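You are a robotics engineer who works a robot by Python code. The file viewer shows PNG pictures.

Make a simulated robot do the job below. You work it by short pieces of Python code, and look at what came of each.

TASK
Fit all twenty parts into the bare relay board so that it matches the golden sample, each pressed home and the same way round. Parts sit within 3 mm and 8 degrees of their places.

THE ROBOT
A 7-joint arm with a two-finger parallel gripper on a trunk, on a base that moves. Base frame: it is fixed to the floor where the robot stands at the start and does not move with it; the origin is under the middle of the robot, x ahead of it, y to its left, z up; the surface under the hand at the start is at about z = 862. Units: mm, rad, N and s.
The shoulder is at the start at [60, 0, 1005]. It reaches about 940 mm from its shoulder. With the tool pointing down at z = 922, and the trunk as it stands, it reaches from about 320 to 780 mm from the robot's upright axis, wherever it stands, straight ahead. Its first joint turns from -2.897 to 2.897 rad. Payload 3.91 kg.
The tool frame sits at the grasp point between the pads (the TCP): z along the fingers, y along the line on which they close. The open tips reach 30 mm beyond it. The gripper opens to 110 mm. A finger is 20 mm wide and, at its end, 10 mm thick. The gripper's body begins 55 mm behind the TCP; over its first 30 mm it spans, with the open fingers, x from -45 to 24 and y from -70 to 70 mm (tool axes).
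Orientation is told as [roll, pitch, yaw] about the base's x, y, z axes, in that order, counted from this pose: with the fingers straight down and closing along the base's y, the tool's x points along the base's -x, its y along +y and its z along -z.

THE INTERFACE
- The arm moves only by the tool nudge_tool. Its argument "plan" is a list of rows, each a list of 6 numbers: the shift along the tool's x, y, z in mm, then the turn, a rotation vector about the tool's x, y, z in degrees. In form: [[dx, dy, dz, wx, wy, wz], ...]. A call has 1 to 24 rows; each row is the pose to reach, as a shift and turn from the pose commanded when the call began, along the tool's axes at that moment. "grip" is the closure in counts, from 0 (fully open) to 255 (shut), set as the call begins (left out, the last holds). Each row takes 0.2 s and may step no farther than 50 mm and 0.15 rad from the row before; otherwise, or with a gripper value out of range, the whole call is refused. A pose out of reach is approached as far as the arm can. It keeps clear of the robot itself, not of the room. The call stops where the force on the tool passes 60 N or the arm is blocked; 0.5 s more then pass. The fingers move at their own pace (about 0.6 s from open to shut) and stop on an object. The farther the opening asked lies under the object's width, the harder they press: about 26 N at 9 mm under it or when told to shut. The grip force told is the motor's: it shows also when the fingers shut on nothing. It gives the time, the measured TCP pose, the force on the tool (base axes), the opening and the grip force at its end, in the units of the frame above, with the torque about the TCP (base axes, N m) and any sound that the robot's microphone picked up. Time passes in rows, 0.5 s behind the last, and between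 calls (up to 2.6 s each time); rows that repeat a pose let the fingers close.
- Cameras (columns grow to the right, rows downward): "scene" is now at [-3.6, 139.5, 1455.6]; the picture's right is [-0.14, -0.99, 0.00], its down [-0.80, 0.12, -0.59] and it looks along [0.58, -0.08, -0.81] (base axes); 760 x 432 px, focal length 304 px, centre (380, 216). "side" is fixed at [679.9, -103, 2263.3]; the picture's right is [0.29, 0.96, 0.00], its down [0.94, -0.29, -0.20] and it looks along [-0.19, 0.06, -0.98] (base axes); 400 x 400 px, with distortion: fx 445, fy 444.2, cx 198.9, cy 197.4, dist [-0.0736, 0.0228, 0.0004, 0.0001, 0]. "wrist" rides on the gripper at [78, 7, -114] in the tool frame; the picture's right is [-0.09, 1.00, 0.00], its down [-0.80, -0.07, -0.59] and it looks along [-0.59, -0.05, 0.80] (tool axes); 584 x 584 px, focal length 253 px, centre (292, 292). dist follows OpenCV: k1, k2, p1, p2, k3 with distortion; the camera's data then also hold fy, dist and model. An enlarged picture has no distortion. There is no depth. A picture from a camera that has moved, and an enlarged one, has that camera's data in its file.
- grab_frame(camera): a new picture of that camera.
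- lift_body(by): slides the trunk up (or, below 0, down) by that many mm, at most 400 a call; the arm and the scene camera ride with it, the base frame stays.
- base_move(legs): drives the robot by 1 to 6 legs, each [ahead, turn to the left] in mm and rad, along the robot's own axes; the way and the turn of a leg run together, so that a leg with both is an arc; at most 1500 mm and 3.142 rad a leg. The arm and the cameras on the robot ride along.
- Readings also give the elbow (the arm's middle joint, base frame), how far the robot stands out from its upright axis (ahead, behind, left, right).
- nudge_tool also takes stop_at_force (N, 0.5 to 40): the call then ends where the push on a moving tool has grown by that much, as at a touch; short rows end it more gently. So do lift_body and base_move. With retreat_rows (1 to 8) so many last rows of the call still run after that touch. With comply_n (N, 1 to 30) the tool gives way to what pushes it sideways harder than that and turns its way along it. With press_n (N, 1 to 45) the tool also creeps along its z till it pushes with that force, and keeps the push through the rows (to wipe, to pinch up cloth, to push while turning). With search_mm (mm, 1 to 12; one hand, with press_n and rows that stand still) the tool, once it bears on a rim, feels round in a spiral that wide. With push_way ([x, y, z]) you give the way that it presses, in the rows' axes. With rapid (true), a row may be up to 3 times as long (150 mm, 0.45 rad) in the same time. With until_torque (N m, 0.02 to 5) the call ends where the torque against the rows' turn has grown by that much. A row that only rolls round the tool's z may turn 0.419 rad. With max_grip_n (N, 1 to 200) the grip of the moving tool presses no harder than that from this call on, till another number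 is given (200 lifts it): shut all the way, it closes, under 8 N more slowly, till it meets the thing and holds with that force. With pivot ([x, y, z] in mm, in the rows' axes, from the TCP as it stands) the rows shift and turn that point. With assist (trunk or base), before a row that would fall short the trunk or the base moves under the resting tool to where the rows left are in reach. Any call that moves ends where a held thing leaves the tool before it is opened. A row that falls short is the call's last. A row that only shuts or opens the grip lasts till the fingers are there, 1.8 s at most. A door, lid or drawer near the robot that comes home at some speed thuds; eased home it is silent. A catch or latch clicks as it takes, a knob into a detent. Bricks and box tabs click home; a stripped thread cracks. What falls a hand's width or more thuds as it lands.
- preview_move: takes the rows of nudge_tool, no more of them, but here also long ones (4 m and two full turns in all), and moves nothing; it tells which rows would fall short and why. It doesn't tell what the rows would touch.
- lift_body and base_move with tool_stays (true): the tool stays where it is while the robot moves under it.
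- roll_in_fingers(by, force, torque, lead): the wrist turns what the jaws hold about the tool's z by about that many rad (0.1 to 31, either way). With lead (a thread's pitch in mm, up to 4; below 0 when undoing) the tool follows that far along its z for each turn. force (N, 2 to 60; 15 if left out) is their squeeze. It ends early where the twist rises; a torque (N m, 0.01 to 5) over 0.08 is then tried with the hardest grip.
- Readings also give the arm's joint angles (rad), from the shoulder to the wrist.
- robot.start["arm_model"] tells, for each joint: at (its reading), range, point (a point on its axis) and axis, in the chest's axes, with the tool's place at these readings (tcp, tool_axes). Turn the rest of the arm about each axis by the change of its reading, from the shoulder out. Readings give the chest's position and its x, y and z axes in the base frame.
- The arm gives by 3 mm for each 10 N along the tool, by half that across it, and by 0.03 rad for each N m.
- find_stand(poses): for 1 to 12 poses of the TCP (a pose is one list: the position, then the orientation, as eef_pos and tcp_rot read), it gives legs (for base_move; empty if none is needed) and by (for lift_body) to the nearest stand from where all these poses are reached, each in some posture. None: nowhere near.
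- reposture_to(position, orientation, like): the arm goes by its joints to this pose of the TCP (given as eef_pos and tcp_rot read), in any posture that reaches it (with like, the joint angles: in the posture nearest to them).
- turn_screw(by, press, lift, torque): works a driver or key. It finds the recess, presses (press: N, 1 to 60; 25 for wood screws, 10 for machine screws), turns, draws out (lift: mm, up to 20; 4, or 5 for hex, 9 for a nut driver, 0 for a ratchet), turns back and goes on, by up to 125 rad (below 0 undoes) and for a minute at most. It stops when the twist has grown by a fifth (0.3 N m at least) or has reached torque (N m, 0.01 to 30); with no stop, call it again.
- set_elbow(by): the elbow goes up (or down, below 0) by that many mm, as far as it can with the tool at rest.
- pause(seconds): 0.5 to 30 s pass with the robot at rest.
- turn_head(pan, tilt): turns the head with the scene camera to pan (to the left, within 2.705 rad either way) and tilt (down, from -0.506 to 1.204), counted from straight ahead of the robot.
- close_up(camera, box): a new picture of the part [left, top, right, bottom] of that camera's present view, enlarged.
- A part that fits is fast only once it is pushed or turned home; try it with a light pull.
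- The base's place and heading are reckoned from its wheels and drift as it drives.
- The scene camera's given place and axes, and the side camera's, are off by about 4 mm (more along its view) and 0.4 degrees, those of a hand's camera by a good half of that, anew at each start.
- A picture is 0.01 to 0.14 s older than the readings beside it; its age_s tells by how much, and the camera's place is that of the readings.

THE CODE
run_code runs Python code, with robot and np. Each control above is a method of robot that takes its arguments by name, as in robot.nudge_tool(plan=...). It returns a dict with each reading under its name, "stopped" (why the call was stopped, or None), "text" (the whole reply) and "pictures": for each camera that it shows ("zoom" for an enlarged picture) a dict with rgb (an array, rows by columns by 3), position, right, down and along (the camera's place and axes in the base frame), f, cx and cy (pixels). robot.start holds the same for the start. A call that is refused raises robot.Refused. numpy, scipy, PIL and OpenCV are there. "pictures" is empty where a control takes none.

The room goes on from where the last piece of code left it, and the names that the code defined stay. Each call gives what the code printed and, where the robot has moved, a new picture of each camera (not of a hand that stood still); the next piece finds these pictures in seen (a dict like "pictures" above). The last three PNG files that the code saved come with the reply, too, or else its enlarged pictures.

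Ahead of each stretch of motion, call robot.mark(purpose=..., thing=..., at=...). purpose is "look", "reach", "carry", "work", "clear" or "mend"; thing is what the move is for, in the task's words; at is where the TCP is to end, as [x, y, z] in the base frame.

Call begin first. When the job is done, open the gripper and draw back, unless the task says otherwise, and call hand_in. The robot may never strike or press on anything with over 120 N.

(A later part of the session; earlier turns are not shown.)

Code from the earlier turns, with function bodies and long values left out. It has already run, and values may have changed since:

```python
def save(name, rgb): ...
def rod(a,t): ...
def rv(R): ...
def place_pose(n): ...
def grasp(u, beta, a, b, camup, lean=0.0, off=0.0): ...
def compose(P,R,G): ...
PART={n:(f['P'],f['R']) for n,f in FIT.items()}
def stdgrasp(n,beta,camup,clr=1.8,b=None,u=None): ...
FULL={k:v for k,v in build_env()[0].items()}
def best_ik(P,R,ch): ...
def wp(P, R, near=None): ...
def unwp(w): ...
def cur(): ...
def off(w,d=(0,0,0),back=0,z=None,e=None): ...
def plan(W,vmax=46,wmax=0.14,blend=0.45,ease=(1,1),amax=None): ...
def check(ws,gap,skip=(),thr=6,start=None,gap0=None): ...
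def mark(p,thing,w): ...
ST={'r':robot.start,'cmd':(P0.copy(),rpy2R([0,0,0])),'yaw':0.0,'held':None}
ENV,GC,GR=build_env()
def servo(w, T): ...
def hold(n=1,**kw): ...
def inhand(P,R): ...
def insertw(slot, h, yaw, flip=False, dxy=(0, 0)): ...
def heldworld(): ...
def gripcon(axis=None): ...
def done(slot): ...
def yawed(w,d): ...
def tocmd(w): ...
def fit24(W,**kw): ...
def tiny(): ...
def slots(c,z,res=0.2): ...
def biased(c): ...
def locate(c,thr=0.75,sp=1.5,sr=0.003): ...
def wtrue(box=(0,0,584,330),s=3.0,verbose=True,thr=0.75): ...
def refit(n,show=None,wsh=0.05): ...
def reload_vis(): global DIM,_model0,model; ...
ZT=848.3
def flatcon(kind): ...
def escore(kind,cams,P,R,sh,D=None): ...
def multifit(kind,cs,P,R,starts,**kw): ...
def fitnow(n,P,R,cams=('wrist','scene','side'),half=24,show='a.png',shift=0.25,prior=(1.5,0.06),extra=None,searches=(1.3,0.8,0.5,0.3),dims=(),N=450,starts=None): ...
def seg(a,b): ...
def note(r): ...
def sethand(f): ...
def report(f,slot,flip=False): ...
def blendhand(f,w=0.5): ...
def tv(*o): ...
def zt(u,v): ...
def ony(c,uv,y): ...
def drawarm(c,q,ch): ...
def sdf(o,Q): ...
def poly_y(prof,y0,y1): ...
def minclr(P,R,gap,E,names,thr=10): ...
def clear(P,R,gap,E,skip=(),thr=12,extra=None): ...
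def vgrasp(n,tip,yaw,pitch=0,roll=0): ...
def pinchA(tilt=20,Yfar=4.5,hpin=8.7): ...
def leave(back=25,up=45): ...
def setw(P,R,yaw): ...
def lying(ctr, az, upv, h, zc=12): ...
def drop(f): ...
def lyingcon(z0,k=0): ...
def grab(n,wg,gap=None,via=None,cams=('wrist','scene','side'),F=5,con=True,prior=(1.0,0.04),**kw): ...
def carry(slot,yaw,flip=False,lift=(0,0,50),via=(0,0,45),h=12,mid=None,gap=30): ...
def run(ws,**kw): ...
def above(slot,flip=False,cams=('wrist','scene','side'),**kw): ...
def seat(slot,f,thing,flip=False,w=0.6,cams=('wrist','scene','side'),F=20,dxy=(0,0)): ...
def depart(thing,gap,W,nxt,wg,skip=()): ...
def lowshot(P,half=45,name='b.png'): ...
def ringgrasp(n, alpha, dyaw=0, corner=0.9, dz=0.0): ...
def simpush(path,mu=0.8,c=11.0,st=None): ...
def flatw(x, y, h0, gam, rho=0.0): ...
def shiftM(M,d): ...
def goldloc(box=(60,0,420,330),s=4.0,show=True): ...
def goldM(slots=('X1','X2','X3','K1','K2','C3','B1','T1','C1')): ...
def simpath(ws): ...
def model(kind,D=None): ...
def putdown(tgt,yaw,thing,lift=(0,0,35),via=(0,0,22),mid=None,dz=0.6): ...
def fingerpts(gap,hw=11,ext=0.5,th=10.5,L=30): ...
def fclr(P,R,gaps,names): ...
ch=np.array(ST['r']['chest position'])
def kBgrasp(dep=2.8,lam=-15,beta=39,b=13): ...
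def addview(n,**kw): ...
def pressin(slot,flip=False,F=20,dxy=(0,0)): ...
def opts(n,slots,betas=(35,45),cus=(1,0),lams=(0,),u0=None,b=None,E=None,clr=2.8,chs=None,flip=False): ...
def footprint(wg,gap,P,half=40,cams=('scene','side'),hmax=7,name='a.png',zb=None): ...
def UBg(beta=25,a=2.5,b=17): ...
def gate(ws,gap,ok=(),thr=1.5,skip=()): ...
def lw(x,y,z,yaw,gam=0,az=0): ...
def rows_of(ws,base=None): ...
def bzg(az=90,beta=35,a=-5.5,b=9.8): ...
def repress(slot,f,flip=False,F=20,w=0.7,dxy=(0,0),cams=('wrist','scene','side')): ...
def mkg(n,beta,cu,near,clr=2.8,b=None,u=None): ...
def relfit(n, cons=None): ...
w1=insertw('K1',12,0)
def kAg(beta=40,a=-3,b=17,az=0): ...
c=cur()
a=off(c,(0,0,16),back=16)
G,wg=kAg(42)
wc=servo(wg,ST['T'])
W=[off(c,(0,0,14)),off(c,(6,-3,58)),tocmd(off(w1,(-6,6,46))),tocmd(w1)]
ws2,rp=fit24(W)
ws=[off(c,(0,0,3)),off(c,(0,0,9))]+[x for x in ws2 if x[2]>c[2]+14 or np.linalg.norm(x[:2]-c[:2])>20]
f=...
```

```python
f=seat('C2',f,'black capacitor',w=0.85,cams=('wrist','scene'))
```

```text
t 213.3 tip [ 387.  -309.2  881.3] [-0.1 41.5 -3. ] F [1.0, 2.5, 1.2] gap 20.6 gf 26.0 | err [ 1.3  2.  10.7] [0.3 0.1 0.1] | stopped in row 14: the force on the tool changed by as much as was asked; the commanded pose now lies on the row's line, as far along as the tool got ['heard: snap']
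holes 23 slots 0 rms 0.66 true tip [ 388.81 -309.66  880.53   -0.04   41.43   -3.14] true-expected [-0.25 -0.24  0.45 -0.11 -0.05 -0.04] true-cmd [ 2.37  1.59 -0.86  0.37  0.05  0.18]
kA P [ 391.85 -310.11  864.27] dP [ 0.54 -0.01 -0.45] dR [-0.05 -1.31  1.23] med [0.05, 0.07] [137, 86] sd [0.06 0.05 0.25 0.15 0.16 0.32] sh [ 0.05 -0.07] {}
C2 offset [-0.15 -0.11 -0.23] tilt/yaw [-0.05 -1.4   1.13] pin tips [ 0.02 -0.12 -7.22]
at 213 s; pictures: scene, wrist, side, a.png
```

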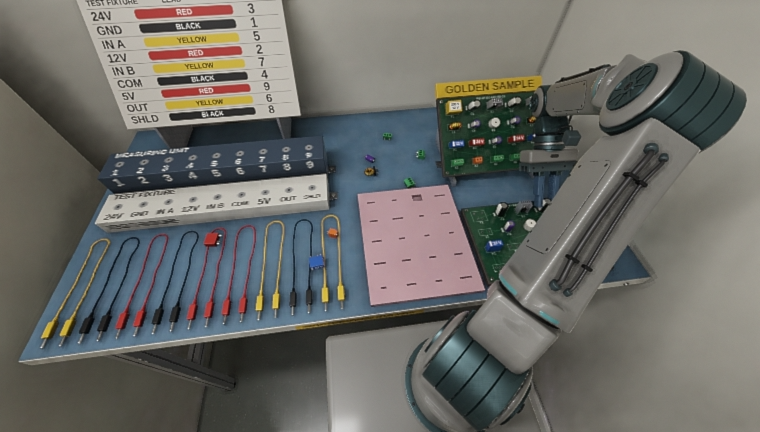

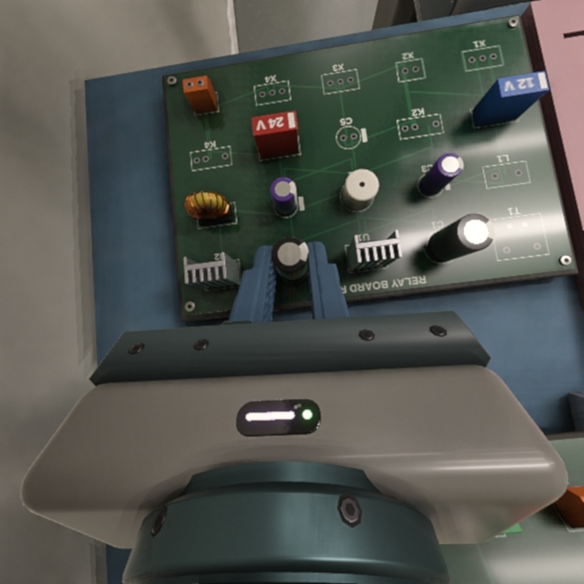

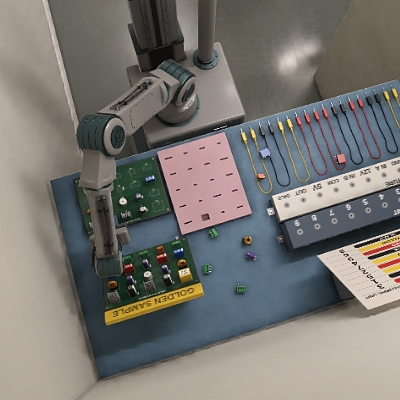

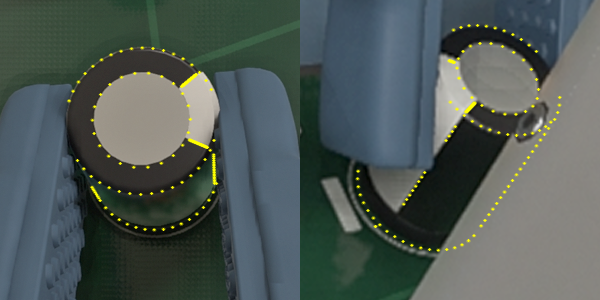

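```python
done('C2'); KEY={}
def addkey(n,slot,beta,cu,flip=False):
    G,u,w=stdgrasp(n,beta,cu,clr=3); KEY[n]=compose(*PART[n],G); P_,R_=place_pose(slot); KEY[n+'>'+slot]=compose(P_,R_,G)
    print(n,slot,wp(*KEY[n]).round(),clear(*KEY[n],w+6,ENV,skip=(n,'table'),thr=10),wp(*KEY[n+'>'+slot])[3:].round(),clear(*KEY[n+'>'+slot],w+6,FULL,skip=(slot,'board'),thr=10))
addkey('bB','K4',42,0); addkey('oB','X2',38,1); addkey('pA','C5',38,1)
for sl in('X1','X3','X4'):
    G=grasp(np.array([-1.,0,0]),38,3.5,9.5,1); KEY['g>'+sl]=compose(*place_pose(sl),G); print(sl,clear(*KEY['g>'+sl],30,FULL,skip=(sl,'board'),thr=10))
KEY['gfoam']=compose(*lying((340,-20),0,(-1,0,0),867,9),G)
KEY['g3pick']=unwp(lw(718,17,851,-16,25,164)); KEY['g2pick']=unwp(lw(627,-66,851,76,20,76)); KEY['g1pick']=unwp(lw(526,-14,851,16))
for al in(30,35,40,45):
    wg,d=ringgrasp('LA',al,0,corner=0.7); P,R=unwp(wg); Gh=(PART['LA'][1].T@(P-PART['LA'][0]),PART['LA'][1].T@R); s=f'LA {al} d={d:.1f} {clear(P,R,32,ENV,skip=("LA","table"),thr=10)}'
    for flip in(0,1):
        P_,R_=place_pose('L1'); R_=R_@np.diag([-1,-1,1]) if flip else R_; Pi,Ri=compose(P_,R_,Gh); s+=f'\n    {wp(Pi,Ri)[3:].round()} {clear(Pi,Ri,31,ENV,thr=15)}'
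    print(s)
print(list(KEY))
for bx,by,dz in[(-130,0,0),(-160,0,0),(-190,0,0),(-130,0,-100),(-160,0,-100),(-100,0,-150),(-190,0,-60)]:
    c_=ch+[bx,by,dz]; print(bx,by,dz,[round(float(best_ik(*v,c_)[0]),2) for v in KEY.values()])
```

```text
bB K4 [323. 232. 862.   0. -44.   7.] {} [ 0. 42.  0.] {'fing/K3': 9.7, 'fing/L2': 8.5}
oB X2 [ 394.  192.  859.    0.   52. -112.] {} [  0. -38.  90.] {}
pA C5 [ 630.   81.  859.    0.   52. -135.] {'fing/LA': 5.2} [  0. -38.   8.] {}
X1 {}
X3 {}
X4 {}
LA 30 d=4.1 {'fing/pA': 8.0}
    [ -0. -63. 180.] {'cam/table': -4.3, 'cam/gold': -8.0, 'cam/stand': 13.8, 'wrist/gold': -5.0, 'wrist/stand': 11.5, 'fing/board': -0.1, 'fing/C1': 11.2}
    [ -0. -63.  -0.] {'cam/table': 13.0, 'fing/board': -0.1, 'fing/K1': 1.0}
LA 35 d=4.1 {'body/fix': 7.9, 'fing/pA': 8.1}
    [  0. -58. 180.] {'cam/table': 9.7, 'cam/gold': -7.9, 'cam/stand': 13.8, 'wrist/gold': -1.5, 'fing/board': 0.3, 'fing/C1': 11.2}
    [  0. -58.  -0.] {'fing/board': 0.3, 'fing/K1': 1.0}
LA 40 d=4.0 {'body/fix': -1.1, 'wrist/fix': 3.3, 'fing/pA': 8.3}
    [  0. -53. 180.] {'cam/gold': -5.7, 'cam/stand': 13.8, 'fing/board': 0.8, 'fing/C1': 11.2}
    [ -0. -53.  -0.] {'fing/board': 0.8, 'fing/K1': 1.3}
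LA 45 d=4.0 {'body/fix': -7.1, 'wrist/fix': -5.7, 'fing/pA': 8.5}
    [  0. -48. 180.] {'cam/gold': -2.9, 'cam/stand': 13.8, 'fing/board': 1.5, 'fing/C1': 11.5}
    [  0. -48.  -0.] {'fing/board': 1.5, 'fing/K1': 3.7}
['bB', 'bB>K4', 'oB', 'oB>X2', 'pA', 'pA>C5', 'g>X1', 'g>X3', 'g>X4', 'gfoam', 'g3pick', 'g2pick', 'g1pick']
-130 0 0 [0.1, 0.41, 0.35, 0.66, 1.0, 0.25, -0.45, 0.11, 0.25, 0.27, 0.81, 0.56, 1.04]
-160 0 0 [0.17, 0.32, 0.45, 0.73, 1.14, 0.31, -0.19, 0.17, 0.3, 0.19, 0.45, -0.19, 0.97]
-190 0 0 [0.24, 0.21, 0.55, 0.8, 1.1, 0.38, 0.02, 0.23, 0.35, 0.1, -0.26, -0.49, 0.89]
-130 0 -100 [0.17, 0.23, 0.39, 0.66, 1.04, 0.34, 0.0, 0.21, 0.33, 0.08, 0.66, -0.03, 0.83]
-160 0 -100 [0.23, 0.13, 0.49, 0.65, 1.18, 0.4, 0.06, 0.26, 0.38, 0.01, -0.1, -0.35, 0.76]
-100 0 -150 [0.18, 0.2, 0.35, 0.52, 0.96, 0.36, 0.05, 0.24, 0.37, 0.03, 0.81, 0.36, 0.77]
-190 0 -60 [0.27, 0.1, 0.57, 0.71, 1.18, 0.42, 0.08, 0.27, 0.39, 0.0, -0.33, -0.6, 0.76]
at 213 s; pictures: none, as the robot has not moved
```

```python
K2_={k:KEY[k] for k in['bB','bB>K4','pA>C5']}
for beta in(28,33):
    G=grasp(np.array([-1.,0,0]),beta,3.5+0.7,9.5,1); K2_[f'X1 {beta}']=compose(*place_pose('X1'),G); K2_[f'gf {beta}']=compose(*lying((265,-20),0,(-1,0,0),867,9),G)
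    print(beta,clear(*K2_[f'gf {beta}'],30,ENV,thr=15))
K2_['g3']=unwp(lw(718,17,851,-16,38,164)); K2_['g2']=unwp(lw(627,-66,851,76,18,76))
print(clear(*K2_['g3'],30,ENV,skip=('g3','table'),thr=15),clear(*K2_['g2'],30,ENV,skip=('g2','table'),thr=25))
G,u,w=stdgrasp('bB',36,0,clr=3); K2_['bB36']=compose(*PART['bB'],G); K2_['K4 36']=compose(*place_pose('K4'),G)
print(list(K2_))
for bx,by,dz in[(-130,0,0),(-150,0,0),(-170,0,0),(-120,0,-60),(-140,0,-60),(-110,0,-100),(-130,0,-100),(-90,0,-150),(-60,0,-200)]:
    c_=ch+[bx,by,dz]; print(bx,by,dz,[round(float(best_ik(*v,c_)[0]),2) for v in K2_.values()])
```

```text
28 {'body/foam': 14.5, 'fing/table': 12.3, 'fing/foam': 1.1}
33 {'fing/table': 12.8, 'fing/foam': 1.6}
{} {'cam/gold': -2.1}
['bB', 'bB>K4', 'pA>C5', 'X1 28', 'gf 28', 'X1 33', 'gf 33', 'g3', 'g2', 'bB36', 'K4 36']
-130 0 0 [0.1, 0.41, 0.25, -0.09, 0.28, -0.28, 0.35, 1.08, 0.58, 0.05, 0.51]
-150 0 0 [0.14, 0.35, 0.29, 0.02, 0.23, -0.1, 0.31, 1.0, -0.05, 0.1, 0.45]
-170 0 0 [0.19, 0.28, 0.33, 0.07, 0.18, 0.02, 0.27, 0.85, -0.28, 0.14, 0.4]
-120 0 -60 [0.11, 0.33, 0.27, 0.02, 0.18, -0.11, 0.26, 1.15, 0.52, 0.05, 0.42]
-140 0 -60 [0.15, 0.28, 0.31, 0.07, 0.14, 0.01, 0.22, 1.03, -0.03, 0.1, 0.37]
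-110 0 -100 [0.13, 0.28, 0.3, 0.07, 0.12, 0.02, 0.19, 1.16, 0.47, 0.07, 0.36]
-130 0 -100 [0.17, 0.23, 0.34, 0.11, 0.08, 0.05, 0.15, 1.05, -0.01, 0.11, 0.31]
-90 0 -150 [0.16, 0.23, 0.35, 0.13, 0.04, 0.08, 0.1, 1.2, 0.43, 0.1, 0.3]
-60 0 -200 [0.2, 0.18, 0.4, 0.2, -0.19, 0.16, 0.01, 1.26, 0.41, 0.14, 0.24]
at 213 s; pictures: none, as the robot has not moved
```

```python
def LAv(z=850.6):
    P,R=PART['LA']; ctr=P+16*R[:,2]; return np.array([ctr[0],ctr[1],z,0,0,np.degrees(np.arctan2(R[1,2],R[0,2]))-180])
wg=LAv(); print(wg,clear(*unwp(wg),33,ENV,skip=('LA',),thr=15)); c=cur(); a=off(c,(0,0,22),back=12)
W=[a,off(a,(-3,20,30)),lw(440,-70,945,-45,15,20),tocmd(off(wg,(-15,-12,60))),tocmd(off(wg,(0,0,24)))]
ws,rp=fit24(W)
if gate(ws,30,ok=('C2',),thr=3):
    mark('clear','black capacitor',a); r=hold(1,gap=29)
    mark('reach','choke',wg); r=run(ws[:4],rapid=rp); r=run(ws[4:],rapid=rp,gap=33); wtrue(); im,f=refit('LA'); save('a.png',im)
```

```text
[580.34  86.73 850.6    0.     0.   -87.9 ] {'fing/table': 1.2, 'fing/pA': 7.5}
17 {'fing/C2': (2.4, 0)} (0.3, 1, 6) every row is in reach
t 213.9 tip [ 384.9 -310.3  879.8] [-0.  41.5 -3. ] F [0.0, -0.5, -0.9] gap 28.4 gf 0.0 | err [-1.6  0.9 -1.6] [0.3 0.1 0.1] |  ['mean force: [0.77, 0.67, 0.32]']
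t 215.1 tip [ 400.6 -235.3  942.7] [ -3.7  32.6 -13.6] F [0.4, 0.9, 0.5] gap 28.4 gf 0.0 | err [-3.   0.6 -0.4] [0.1 0.  0.3] |  []
  (resync position)
t 218.2 tip [579.1  88.5 876. ] [ -0.1   0.3 -87.8] F [-0.5, 0.2, -0.2] gap 33.4 gf 0.0 | err [1.4 3.7 0.7] [0.3 0.1 0.1] |  []
  (resync position)
holes 0 slots 5 rms 0.13 true tip [582.04  88.7  874.43   0.06   0.34 -87.79] true-expected [-0.11  0.7  -0.18  0.01  0.01 -0.01] true-cmd [ 2.94  0.3  -1.57  0.06  0.34  0.11]
LA P [581.05  70.68 855.44] dP [ 0.12 -0.07  0.03] dR [-0.02 -0.22 -0.06] med [0.09, 0.19, 0.1, 0.08, 0.07] sh [ 0.01  0.02 -0.03 -0.01 -0.15  0.1   0.13  0.11  0.53  0.02]
at 218 s; pictures: scene, wrist, side, a.png
```

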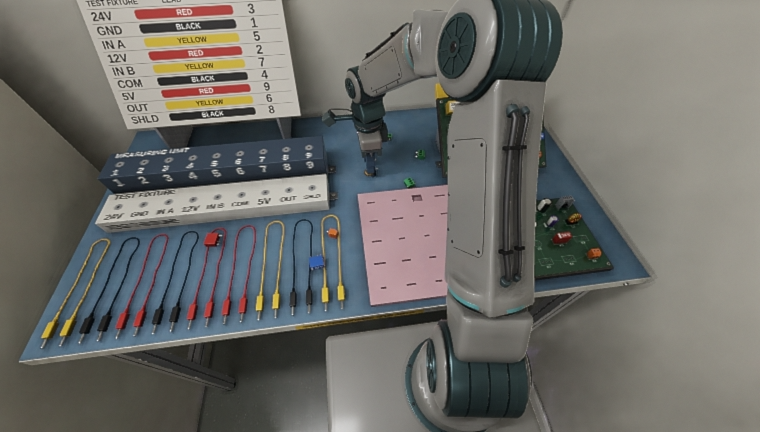

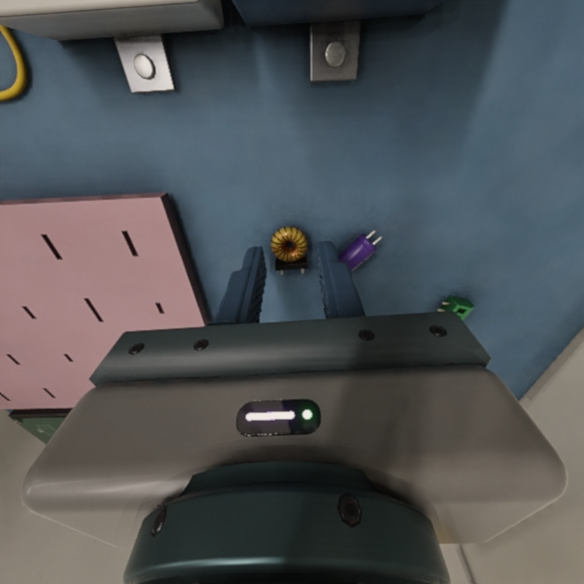

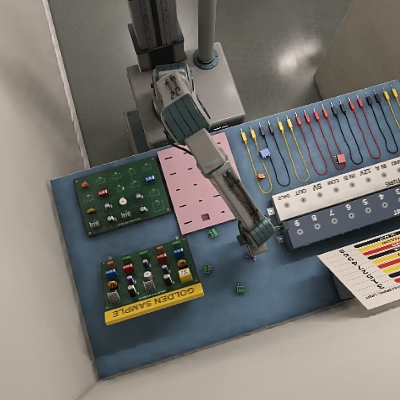

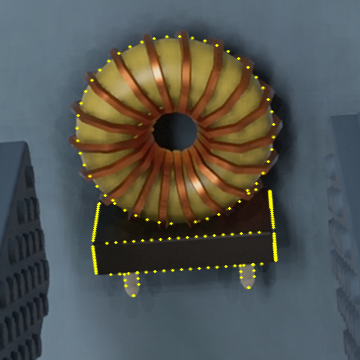

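```python
save('b.png',addview('pA',wsh=0.2)); wg=LAv(850.0); f=grab('LA',wg,F=3,cams=('wrist','scene'))
if f: print(heldworld()[0]+17*heldworld()[1][:,2], wp(*ST['T']))
```

```text
pA P [637.54  88.41 855.99] dP [-0.19  0.05  0.4 ] dR [ 0.08  0.07 -0.03] med [0.1, 0.16, 0.08, 0.15, 0.05] sh [ 0.    0.08  0.07 -0.06  0.16  0.08  0.18  0.13  0.42  0.1 ]
t 219.9 tip [578.6  84.  852.7] [ -0.1  -0.1 -87.8] F [0.6, 0.1, -0.7] gap 33.4 gf 0.0 | err [ 1.1 -2.4  1.1] [0.2 0.1 0.2] |  []
t 220.6 tip [578.9  83.8 852.7] [ -0.1  -0.2 -88.1] F [-0.2, -0.2, -1.2] gap 26.3 gf 26.3 | err [ 0.9 -1.7  0.7] [ 0.1 -0.   0. ] |  ['mean force: [-0.06, -0.14, 0.08]']
holes 0 slots 2 rms 0.09 true tip [580.79  84.49 851.33  -0.01  -0.25 -88.02] true-expected [ 1.51  0.26  0.22 -0.01  0.01 -0.01] true-cmd [ 2.79 -0.89 -0.69  0.05  0.08  0.07]
LA P [581.05  70.36 855.25] dP [ 0.   -0.32 -0.19] dR [-0.03 -0.27 -0.29] med [0.09, 0.1] [150, 61] sd [0.04 0.13 0.2  0.23 0.43 0.33] sh [-0.08 -0.05] {}
in hand [-14.15  -0.22  26.14] [-0.03 -0.27 -0.29]
[580.55  87.34 854.48] [580.79  84.49 851.33  -0.01  -0.25 -88.02]
at 221 s; pictures: scene, wrist, side, b.png, a.png
```

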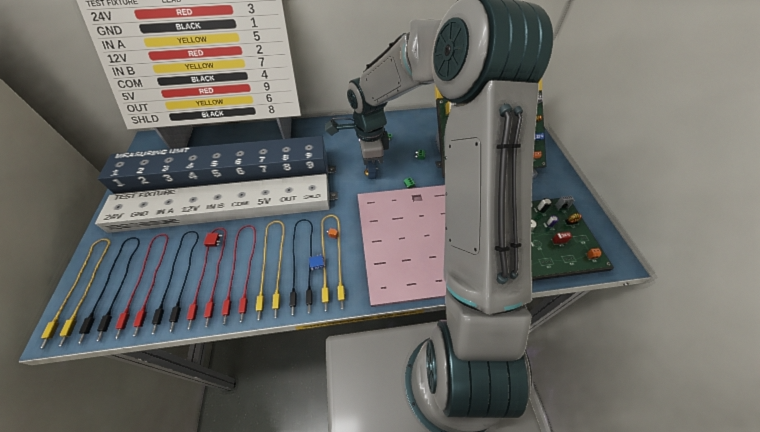

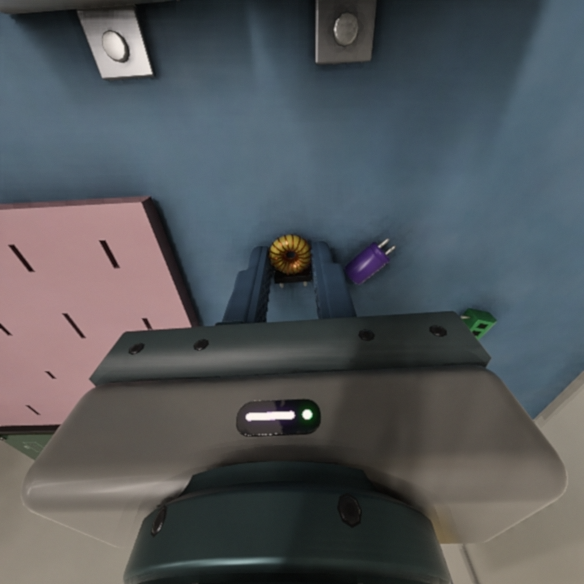

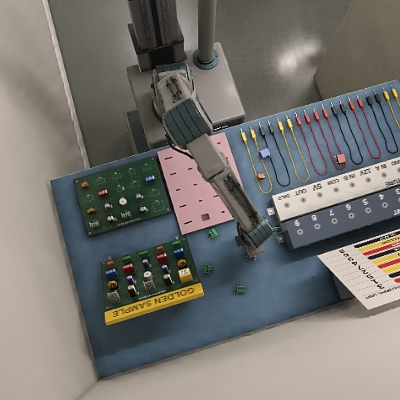

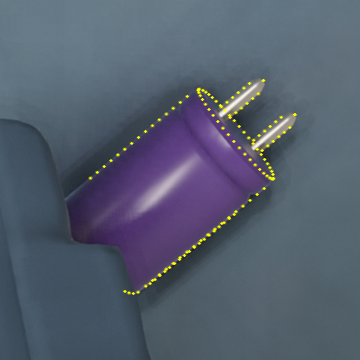

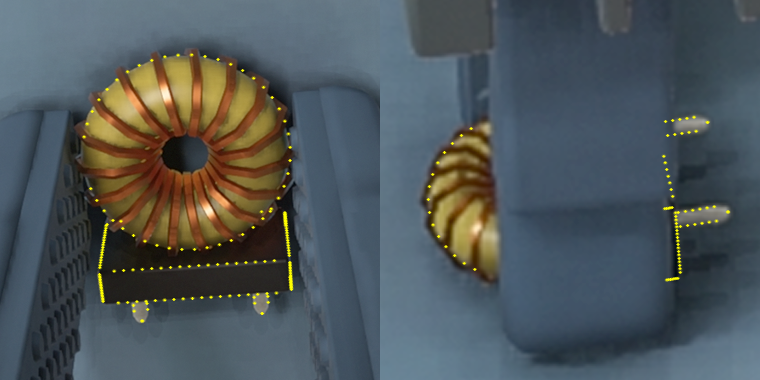

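```python
Pn,Rn=heldworld(); Rz=rod((0,0,1),np.radians(98-92)); ctr0=Pn+17*Rn[:,2]; ctr1=np.array([442,62,ctr0[2]+860.2-ZT]); tgt=(ctr1-17*(Rz@Rn)[:,2],Rz@Rn)
f=putdown(tgt,-82,'choke',lift=(0,0,21),via=(12,2,8),dz=1.0); tiny()
if f: print(f['P']+17*f['R'][:,2],wp(*ST['T']),inhand(f['P'],f['R'])[0])
```

```text
6 {'held/foam': (1.9, 5), 'fing/foam': (4.3, 5)} (0.35, 5, 4)
t 222.2 tip [440.8  54.9 865.1] [  0.   -0.1 -82.2] F [0.5, -1.5, 2.3] gap 26.3 gf 26.6 | err [ 0.9 -3.7  0.2] [ 0.1  0.  -0.1] |  []
  (resync position)
holes 0 slots 6 rms 0.32 true tip [442.91  56.62 863.14   0.06  -0.08 -82.26] true-expected [ 0.2   1.07 -2.03  0.02  0.   -0.03] true-cmd [ 2.1   1.75 -1.96  0.07  0.17 -0.25]
LA P [444.57  42.58 866.83] dP [-0.02  0.   -0.19] dR [0.76 0.41 0.43] med [0.06, 0.08, 0.07] [151, 22, 31] sd [0.04 0.13 0.2  0.25 0.58 0.41] sh [ 0.05 -0.12  0.01 -0.14] {}
rests at [444.57  42.58 866.83] [ 1.    0.   -0.03]
[442.23  59.41 866.35] [442.91  56.62 863.14   0.06  -0.08 -82.26] [-14.14  -0.24  26.33]
at 222 s; pictures: scene, wrist, side
```

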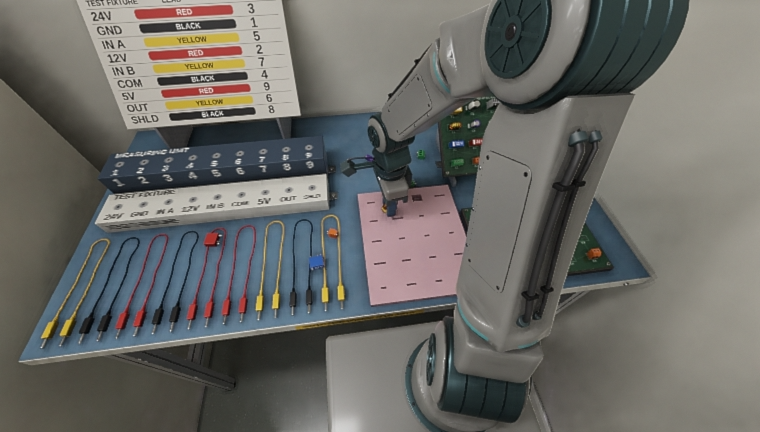

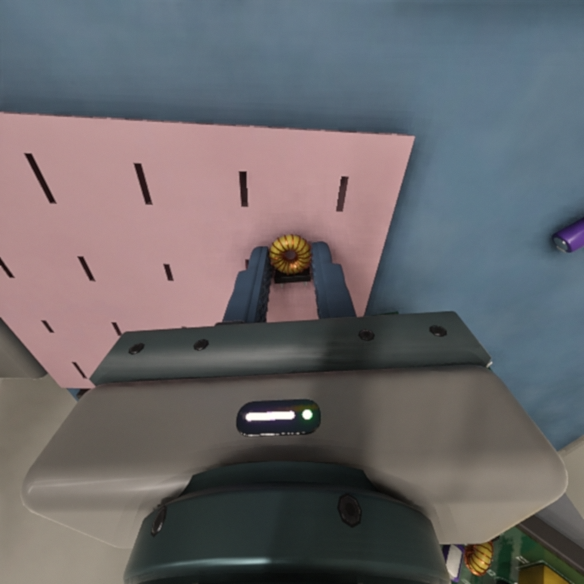

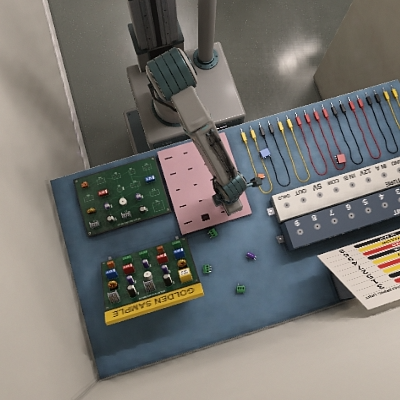

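```python
drop(f)
def ringg0(n,al,corner=0.7):
    w,d=ringgrasp(n,al,0,corner=corner); return np.r_[w[:3],0,-al,w[5]-180],d
wg,d=ringg0('LA',46); print(wg,d,clear(*unwp(wg),33,ENV,skip=('LA',),thr=25))
P,R=unwp(wg); Gh=(PART['LA'][1].T@(P-PART['LA'][0]),PART['LA'][1].T@R)
for flip in(0,1):
    P_,R_=place_pose('L1'); R_=R_@np.diag([-1,-1,1]) if flip else R_; Pi,Ri=compose(P_,R_,Gh); print(flip,wp(Pi,Ri).round(),clear(Pi,Ri,32,ENV,thr=15))
c=cur(); dcm=c[:3]-wp(*ST['T'])[:3]; w2=off(wg,dcm+[0,0,6]); mid=0.5*(c+w2); mid[2]+=3
ws=plan([mid,w2],vmax=10,wmax=0.12)
if gate(ws,33,ok=('LA',),thr=1.5):
    mark('reach','choke',wg); r=hold(1,gap=33); r=run(ws); wtrue(); f=fitnow('LA',*PART['LA'],half=24,N=380,prior=(1.5,0.05),starts=[(0,0,0)]); PART['LA']=(f['P'],f['R'])
```

```text
[443.2   52.43 868.09   0.   -46.   -82.09] 3.857084849392214 {'cam/oB': 24.4, 'fing/table': 10.9, 'fing/foam': -0.3}
0 [ 349. -154.  874.   -0.   46.    0.] {'fing/board': 1.8, 'fing/C1': 11.3}
1 [ 345. -154.  874.   -0.   46. -180.] {'fing/board': 1.8, 'fing/K1': 4.8}
10 {'fing/foam': (4.6, 0), 'fing/LA': (0.8, 7)} (0.35, 9, 7) every row is in reach
t 223.0 tip [440.6  55.3 862.9] [  0.1  -0.1 -82. ] F [0.0, 0.0, 0.4] gap 33.4 gf 0.0 | err [-0.2  0.3 -2.2] [ 0.2 -0.  -0. ] |  ['mean force: [-0.12, -0.04, 1.05]']
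t 225.4 tip [438.6  52.6 874.6] [  0.  -45.9 -82. ] F [0.3, 0.5, -0.4] gap 33.4 gf 0.0 | err [-2.5  1.8 -1.4] [0.1 0.  0. ] |  []
  (resync position)
holes 0 slots 5 rms 0.15 true tip [443.01  53.92 873.29   0.08 -45.89 -82.07] true-expected [-0.52  0.82 -1.11 -0.02  0.01  0.06] true-cmd [ 4.44  1.39 -1.37  0.08  0.11  0.02]
LA P [444.63  42.77 867.54] dP [0.06 0.19 0.7 ] dR [-0.72 -0.02 -0.09] med [0.08, 0.08, 0.1] [113, 98, 179] sd [0.05 0.17 0.07 0.2  0.28 0.3 ] sh [-0.13  0.2   0.08  0.13] {}
at 225 s; pictures: scene, wrist, side, a.png
```

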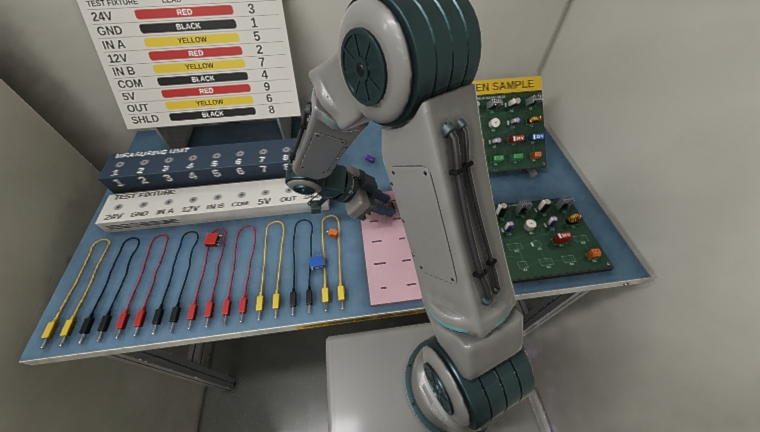

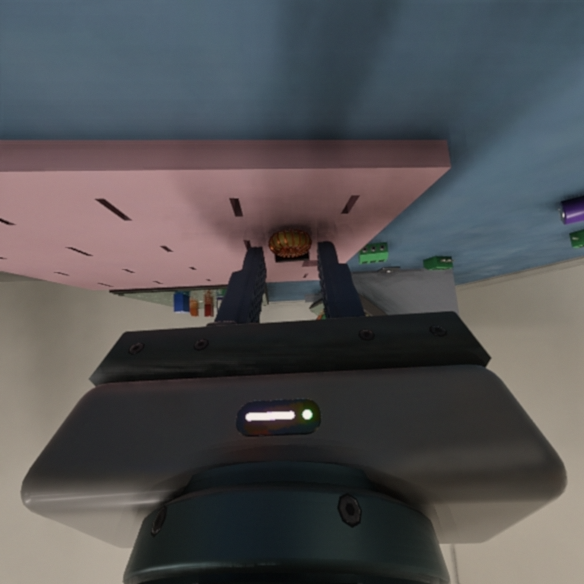

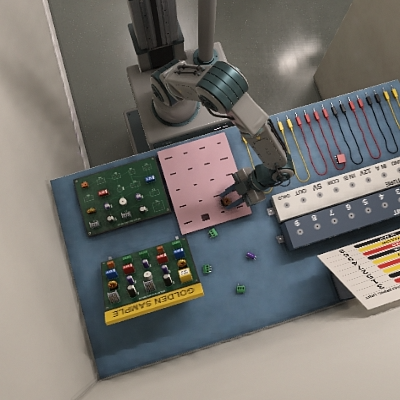

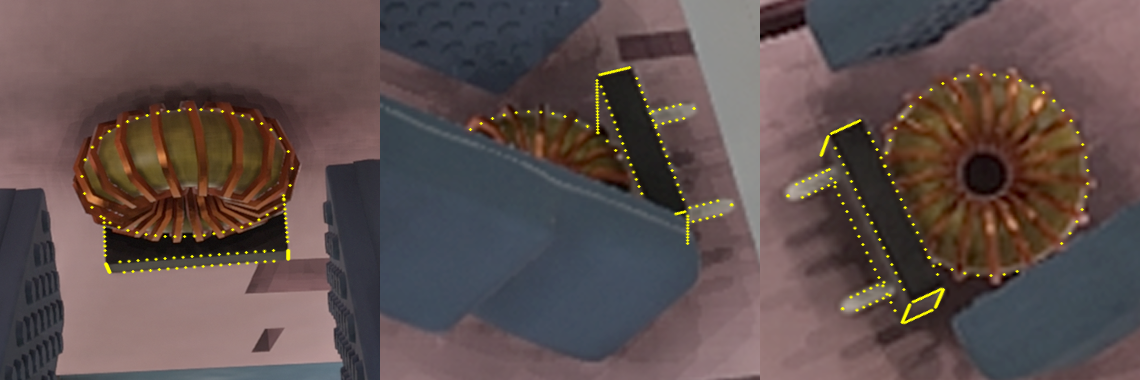

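```python
wg,d=ringg0('LA',46); wc=servo(wg,ST['T']); print(wg,wc-cur())
ws=[off(wc,(0,0,h)) for h in(3,1.8,0.8,0,-0.7,-1.3)]
r=run(ws,stop_at_force=3); r=hold(1,grip=255); wtrue(); ST['held']=('LA',*inhand(*PART['LA'])); ENV.pop('LA',None)
f=fitnow('LA',*PART['LA'],half=24,N=380,extra=gripcon(),prior=(1.0,0.04),starts=[(0,0,0)]); sethand(f)
def ringdepth():
    n,Ph,Rh=ST['held']; c_=Ph+17*Rh[:,2]; return 30-c_[2],10-abs(c_[0]),c_
print(ringdepth())
```

```text
[443.28  52.61 868.09   0.   -46.   -82.17] [ 0.26 -1.31 -5.19 -0.08 -0.11 -0.1 ]
t 227.1 tip [439.4  51.3 869.1] [  0.  -45.9 -82. ] F [1.1, -0.3, 0.6] gap 33.1 gf 0.0 | err [ 0.5 -0.   1. ] [ 0.2 -0.   0.2] |  []
t 227.7 tip [439.4  51.5 869.1] [  0.  -45.9 -82. ] F [-0.1, 0.6, 0.8] gap 26.3 gf 26.0 | err [0.3 0.2 0.6] [ 0.2 -0.   0.2] |  ['mean force: [0.35, 0.02, 0.26]']
holes 0 slots 4 rms 0.29 true tip [442.18  52.31 867.09   0.09 -45.91 -82.05] true-expected [-0.32  1.01 -0.22 -0.01  0.04 -0.04] true-cmd [ 3.16  1.11 -1.49  0.17  0.2   0.14]
LA P [443.55  42.51 867.84] dP [-1.08 -0.25  0.31] dR [-0.02  0.84  0.96] med [0.11, 0.1, 0.12] [116, 106, 166] sd [0.05 0.17 0.06 0.2  0.26 0.27] sh [-0.18  0.31 -0.04  0.05] {}
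(np.float64(5.157818334770763), np.float64(5.131483344363085), array([ 4.87, -0.25, 24.84]))
at 228 s; pictures: scene, wrist, side, a.png
```

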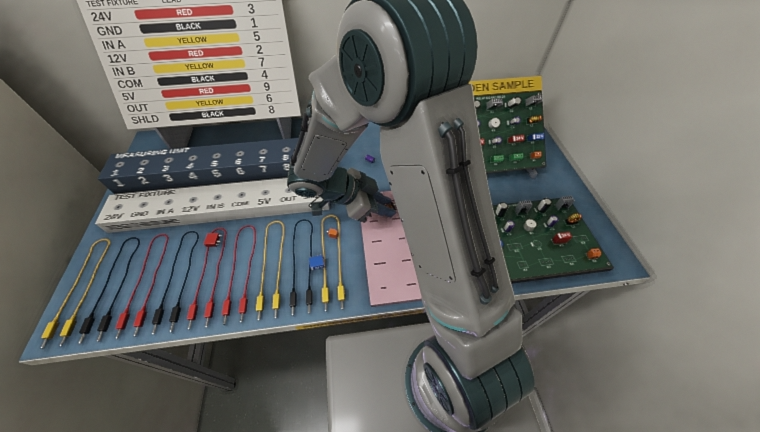

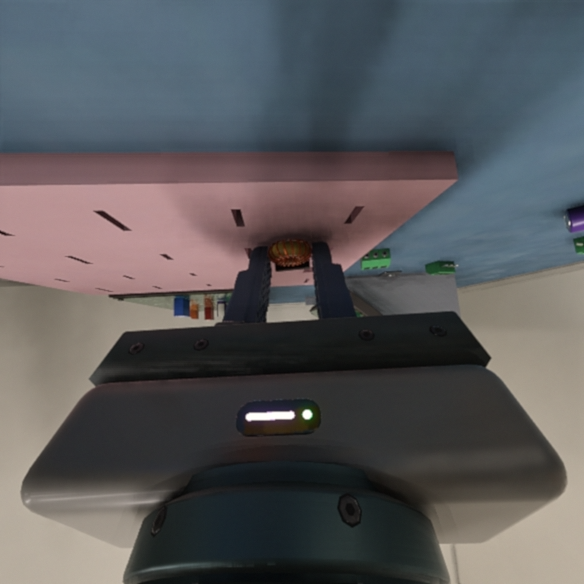

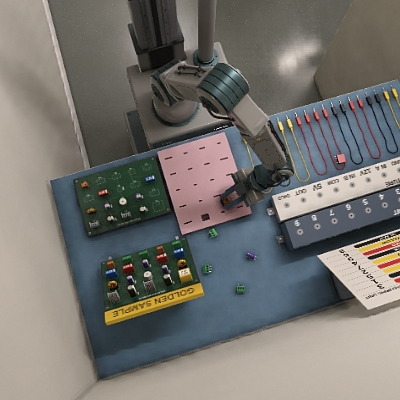

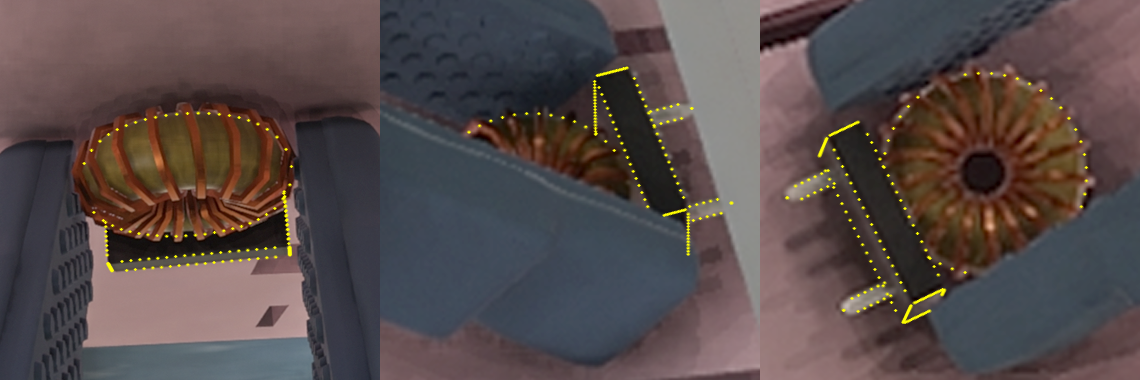

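```python
w1=insertw('L1',12,0); print(w1,clear(*unwp(insertw('L1',0,0)),32,ENV,thr=9),fclr(*unwp(insertw('L1',0,0)),(26,),('board',)))
c=cur(); W=[off(c,(0,0,42)),lw(425,-50,925,-40,25,55),tocmd(off(w1,(5,12,36))),tocmd(w1)]
ws,rp=fit24(W); ws=[off(c,(0,0,4))]+list(ws)
if gate(ws,26,ok=('foam',),thr=2.5):
    mark('carry','choke',insertw('L1',0,0)); r=run(ws,rapid=rp); f=above('L1'); print(ringdepth())
```

```text
[ 346.63 -153.84  886.41   -1.16   46.32   -1.62] {'fing/board': 1.3} {'board': np.float64(1.2835702845457035)}
20 {'fing/foam': (2.2, 0), 'held/foam': (4.3, 0), 'held/board': (4.8, 19)} (0.32, 0, 7) every row is in reach
t 232.1 tip [ 343.5 -153.7  886.6] [-1.2 46.3 -1.8] F [-0.5, 0.0, 0.0] gap 26.3 gf 25.7 | err [-0.7  0.4  0.4] [-0.  -0.  -0.1] |  []
holes 21 slots 8 rms 0.61 true tip [ 347.85 -154.38  886.1    -1.12   46.51   -1.75] true-expected [ 0.87 -0.11  0.62 -0.09  0.21 -0.03] true-cmd [ 3.92 -0.47 -0.27  0.04  0.19 -0.13]
LA P [ 348.34 -154.6   876.03] dP [ 0.15 -0.07 -0.15] dR [-0.41 -0.84  0.09] med [0.08, 0.16, 0.22] [109, 118, 67] sd [0.08 0.05 0.26 0.38 0.32 0.3 ] sh [ 0.38  0.08  0.28 -0.08] {}
L1 offset [ 1.34 -0.6  11.53] tilt/yaw [-0.38 -0.65 -0.07] pin tips [ 1.42 -0.65  4.53]
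(np.float64(5.157818334770763), np.float64(5.131483344363085), array([ 4.87, -0.25, 24.84]))
at 232 s; pictures: scene, wrist, side, a.png
```

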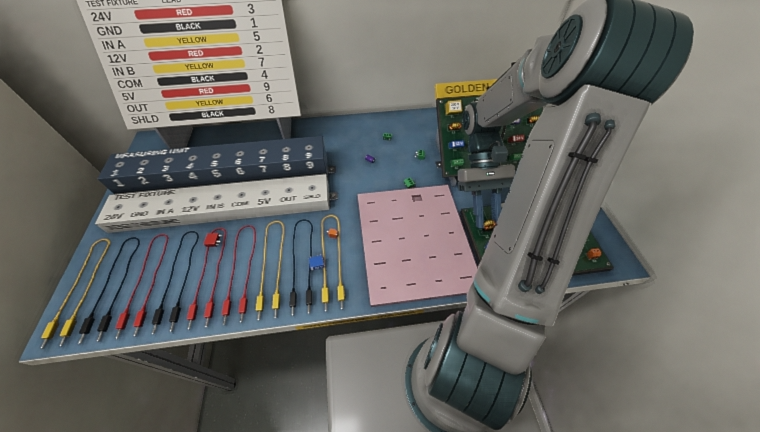

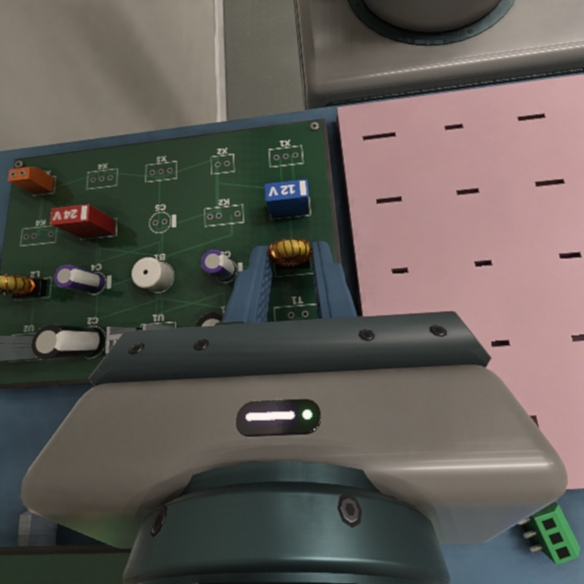

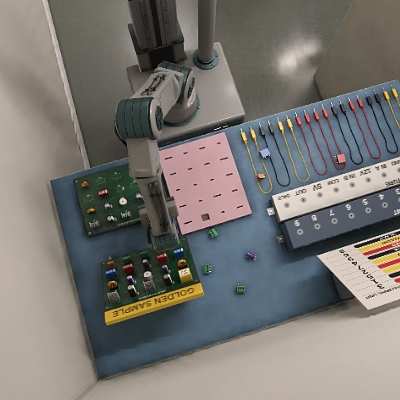

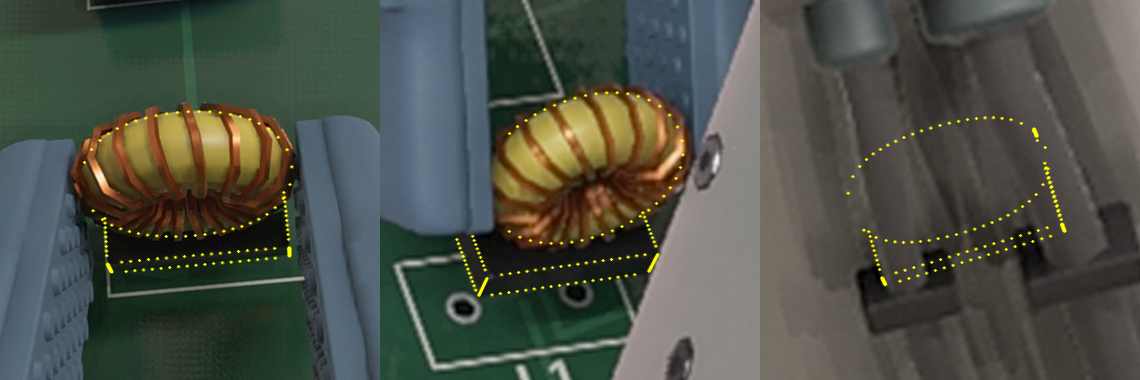

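```python
f=seat('L1',f,'choke',w=0.5,cams=('wrist','scene'))
```

```text
t 235.6 tip [ 344.4 -155.1  874.3] [-0.6 46.6 -1.1] F [0.4, 2.5, 0.1] gap 26.2 gf 25.8 | err [ 2.9 -1.8  9.2] [0.2 0.1 0. ] | stopped in row 15: the force on the tool changed by as much as was asked; the commanded pose now lies on the row's line, as far along as the tool got ['heard: snap']
holes 21 slots 8 rms 0.61 true tip [ 346.62 -153.56  873.06   -0.51   46.83   -1.16] true-expected [ 0.48  0.45  0.14 -0.06  0.08 -0.12] true-cmd [ 4.47 -0.19 -1.51  0.42  0.27  0.17]
LA P [ 347.06 -153.95  863.1 ] dP [ 0.08 -0.29  0.04] dR [-1.47  0.46  0.15] med [0.08, 0.21] [110, 98] sd [0.09 0.06 0.28 0.45 0.33 0.31] sh [0.   0.13] {}
L1 offset [ 0.06  0.05 -1.4 ] tilt/yaw [-1.21  0.53  0.18] pin tips [-0.01 -0.1  -8.39]
at 236 s; pictures: scene, wrist, side, a.png
```

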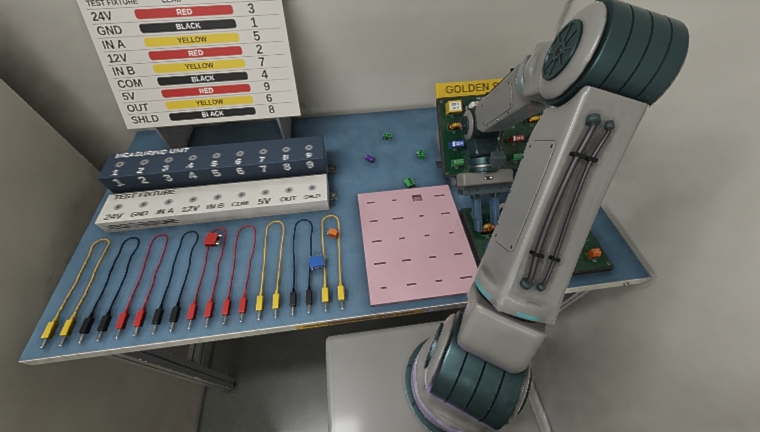

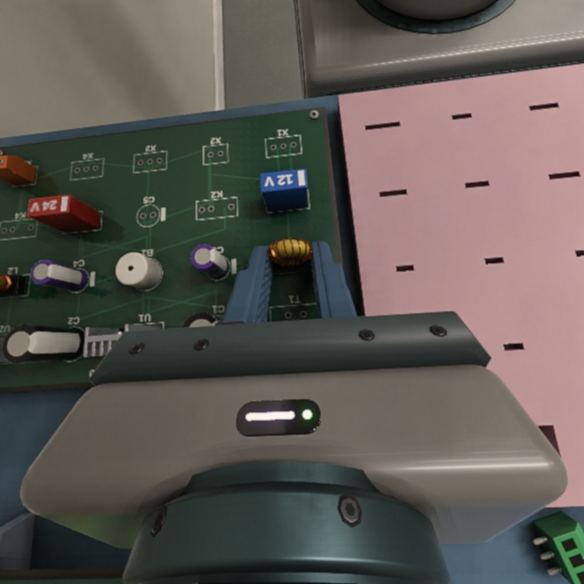

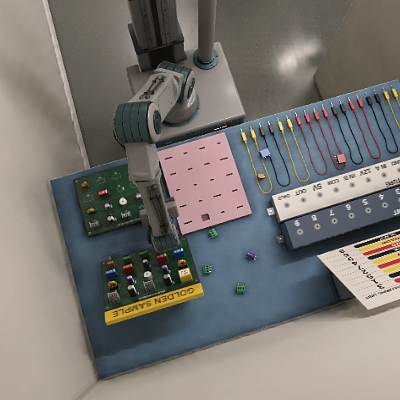

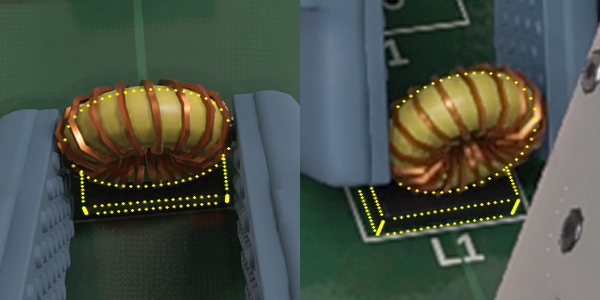

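```python
done('L1')
def gpick(n,pitch=0,b=9.5,clr=2.6):
    P,R=PART[n]; az=np.degrees(np.arctan2(R[1,2],R[0,2])); c_=P+b*R[:,2]; a=np.radians(pitch)
    return np.array([c_[0],c_[1],ZT+clr+10*abs(np.sin(a)),0,pitch,az])
for p in(-10,-15,-20): print(p,clear(*unwp(gpick('g2',p)),33,ENV,skip=('g2','table'),thr=30))
wg=gpick('g3',0,clr=3); print(wg,clear(*unwp(wg),33,ENV,skip=('g3','table'),thr=40),best_ik(*unwp(wg),ch)[0])
c=cur(); a=off(c,(0,0,22),back=10)
W=[a,off(a,(8,25,28)),lw(540,20,935,-8,18,10),tocmd(off(wg,(-25,0,55))),tocmd(off(wg,(0,0,24)))]
ws,rp=fit24(W)
if gate(ws,33,ok=('L1','board'),thr=4):
    mark('clear','choke',a); r=hold(1,gap=33)
    mark('reach','green terminal',wg); r=run(ws,rapid=rp); wtrue(); im,f=refit('g3',wsh=0.4); save('a.png',im)
```

```text
-10 {'body/gold': 1.8, 'body/stand': 24.3, 'wrist/gold': 15.0, 'fing/stand': 28.2}
-15 {'body/gold': 10.1, 'wrist/gold': 25.9, 'fing/stand': 28.5}
-20 {'body/gold': 18.1, 'fing/stand': 29.0}
[719.17  17.16 851.3    0.     0.   -16.35] {} 0.8756179673174995
13 {'fing/L1': (2.5, 0)} (0.43, 2, 6) every row is in reach
t 236.1 tip [ 343.1 -154.1  872.8] [-0.5 46.6 -1.2] F [-0.1, -0.4, 0.4] gap 33.2 gf 0.0 | err [ 1.  -0.9 -1.8] [ 0.3  0.1 -0.2] |  ['mean force: [0.33, 0.99, 0.44]']
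t 239.3 tip [718.2  16.6 876.3] [  0.1  -0.2 -16.4] F [-0.5, 1.2, 0.0] gap 33.2 gf 0.1 | err [-0.3  0.2  0.3] [ 0.  -0.2 -0. ] |  []
holes 0 slots 0 rms 0.00 true tip [719.08  16.42 876.24   0.2   -0.07 -16.35] true-expected [0. 0. 0. 0. 0. 0.] true-cmd [ 0.81 -0.09  0.1   0.2  -0.07 -0.  ]
g3 P [709.92  19.89 855.68] dP [-0.14  0.06  0.74] dR [ 0.45  0.82 -0.29] med [0.03, 0.08, 0.13] sh [ 0.32  0.13  0.18 -0.09 -0.1   0.24]
at 239 s; pictures: scene, wrist, side, a.png
```

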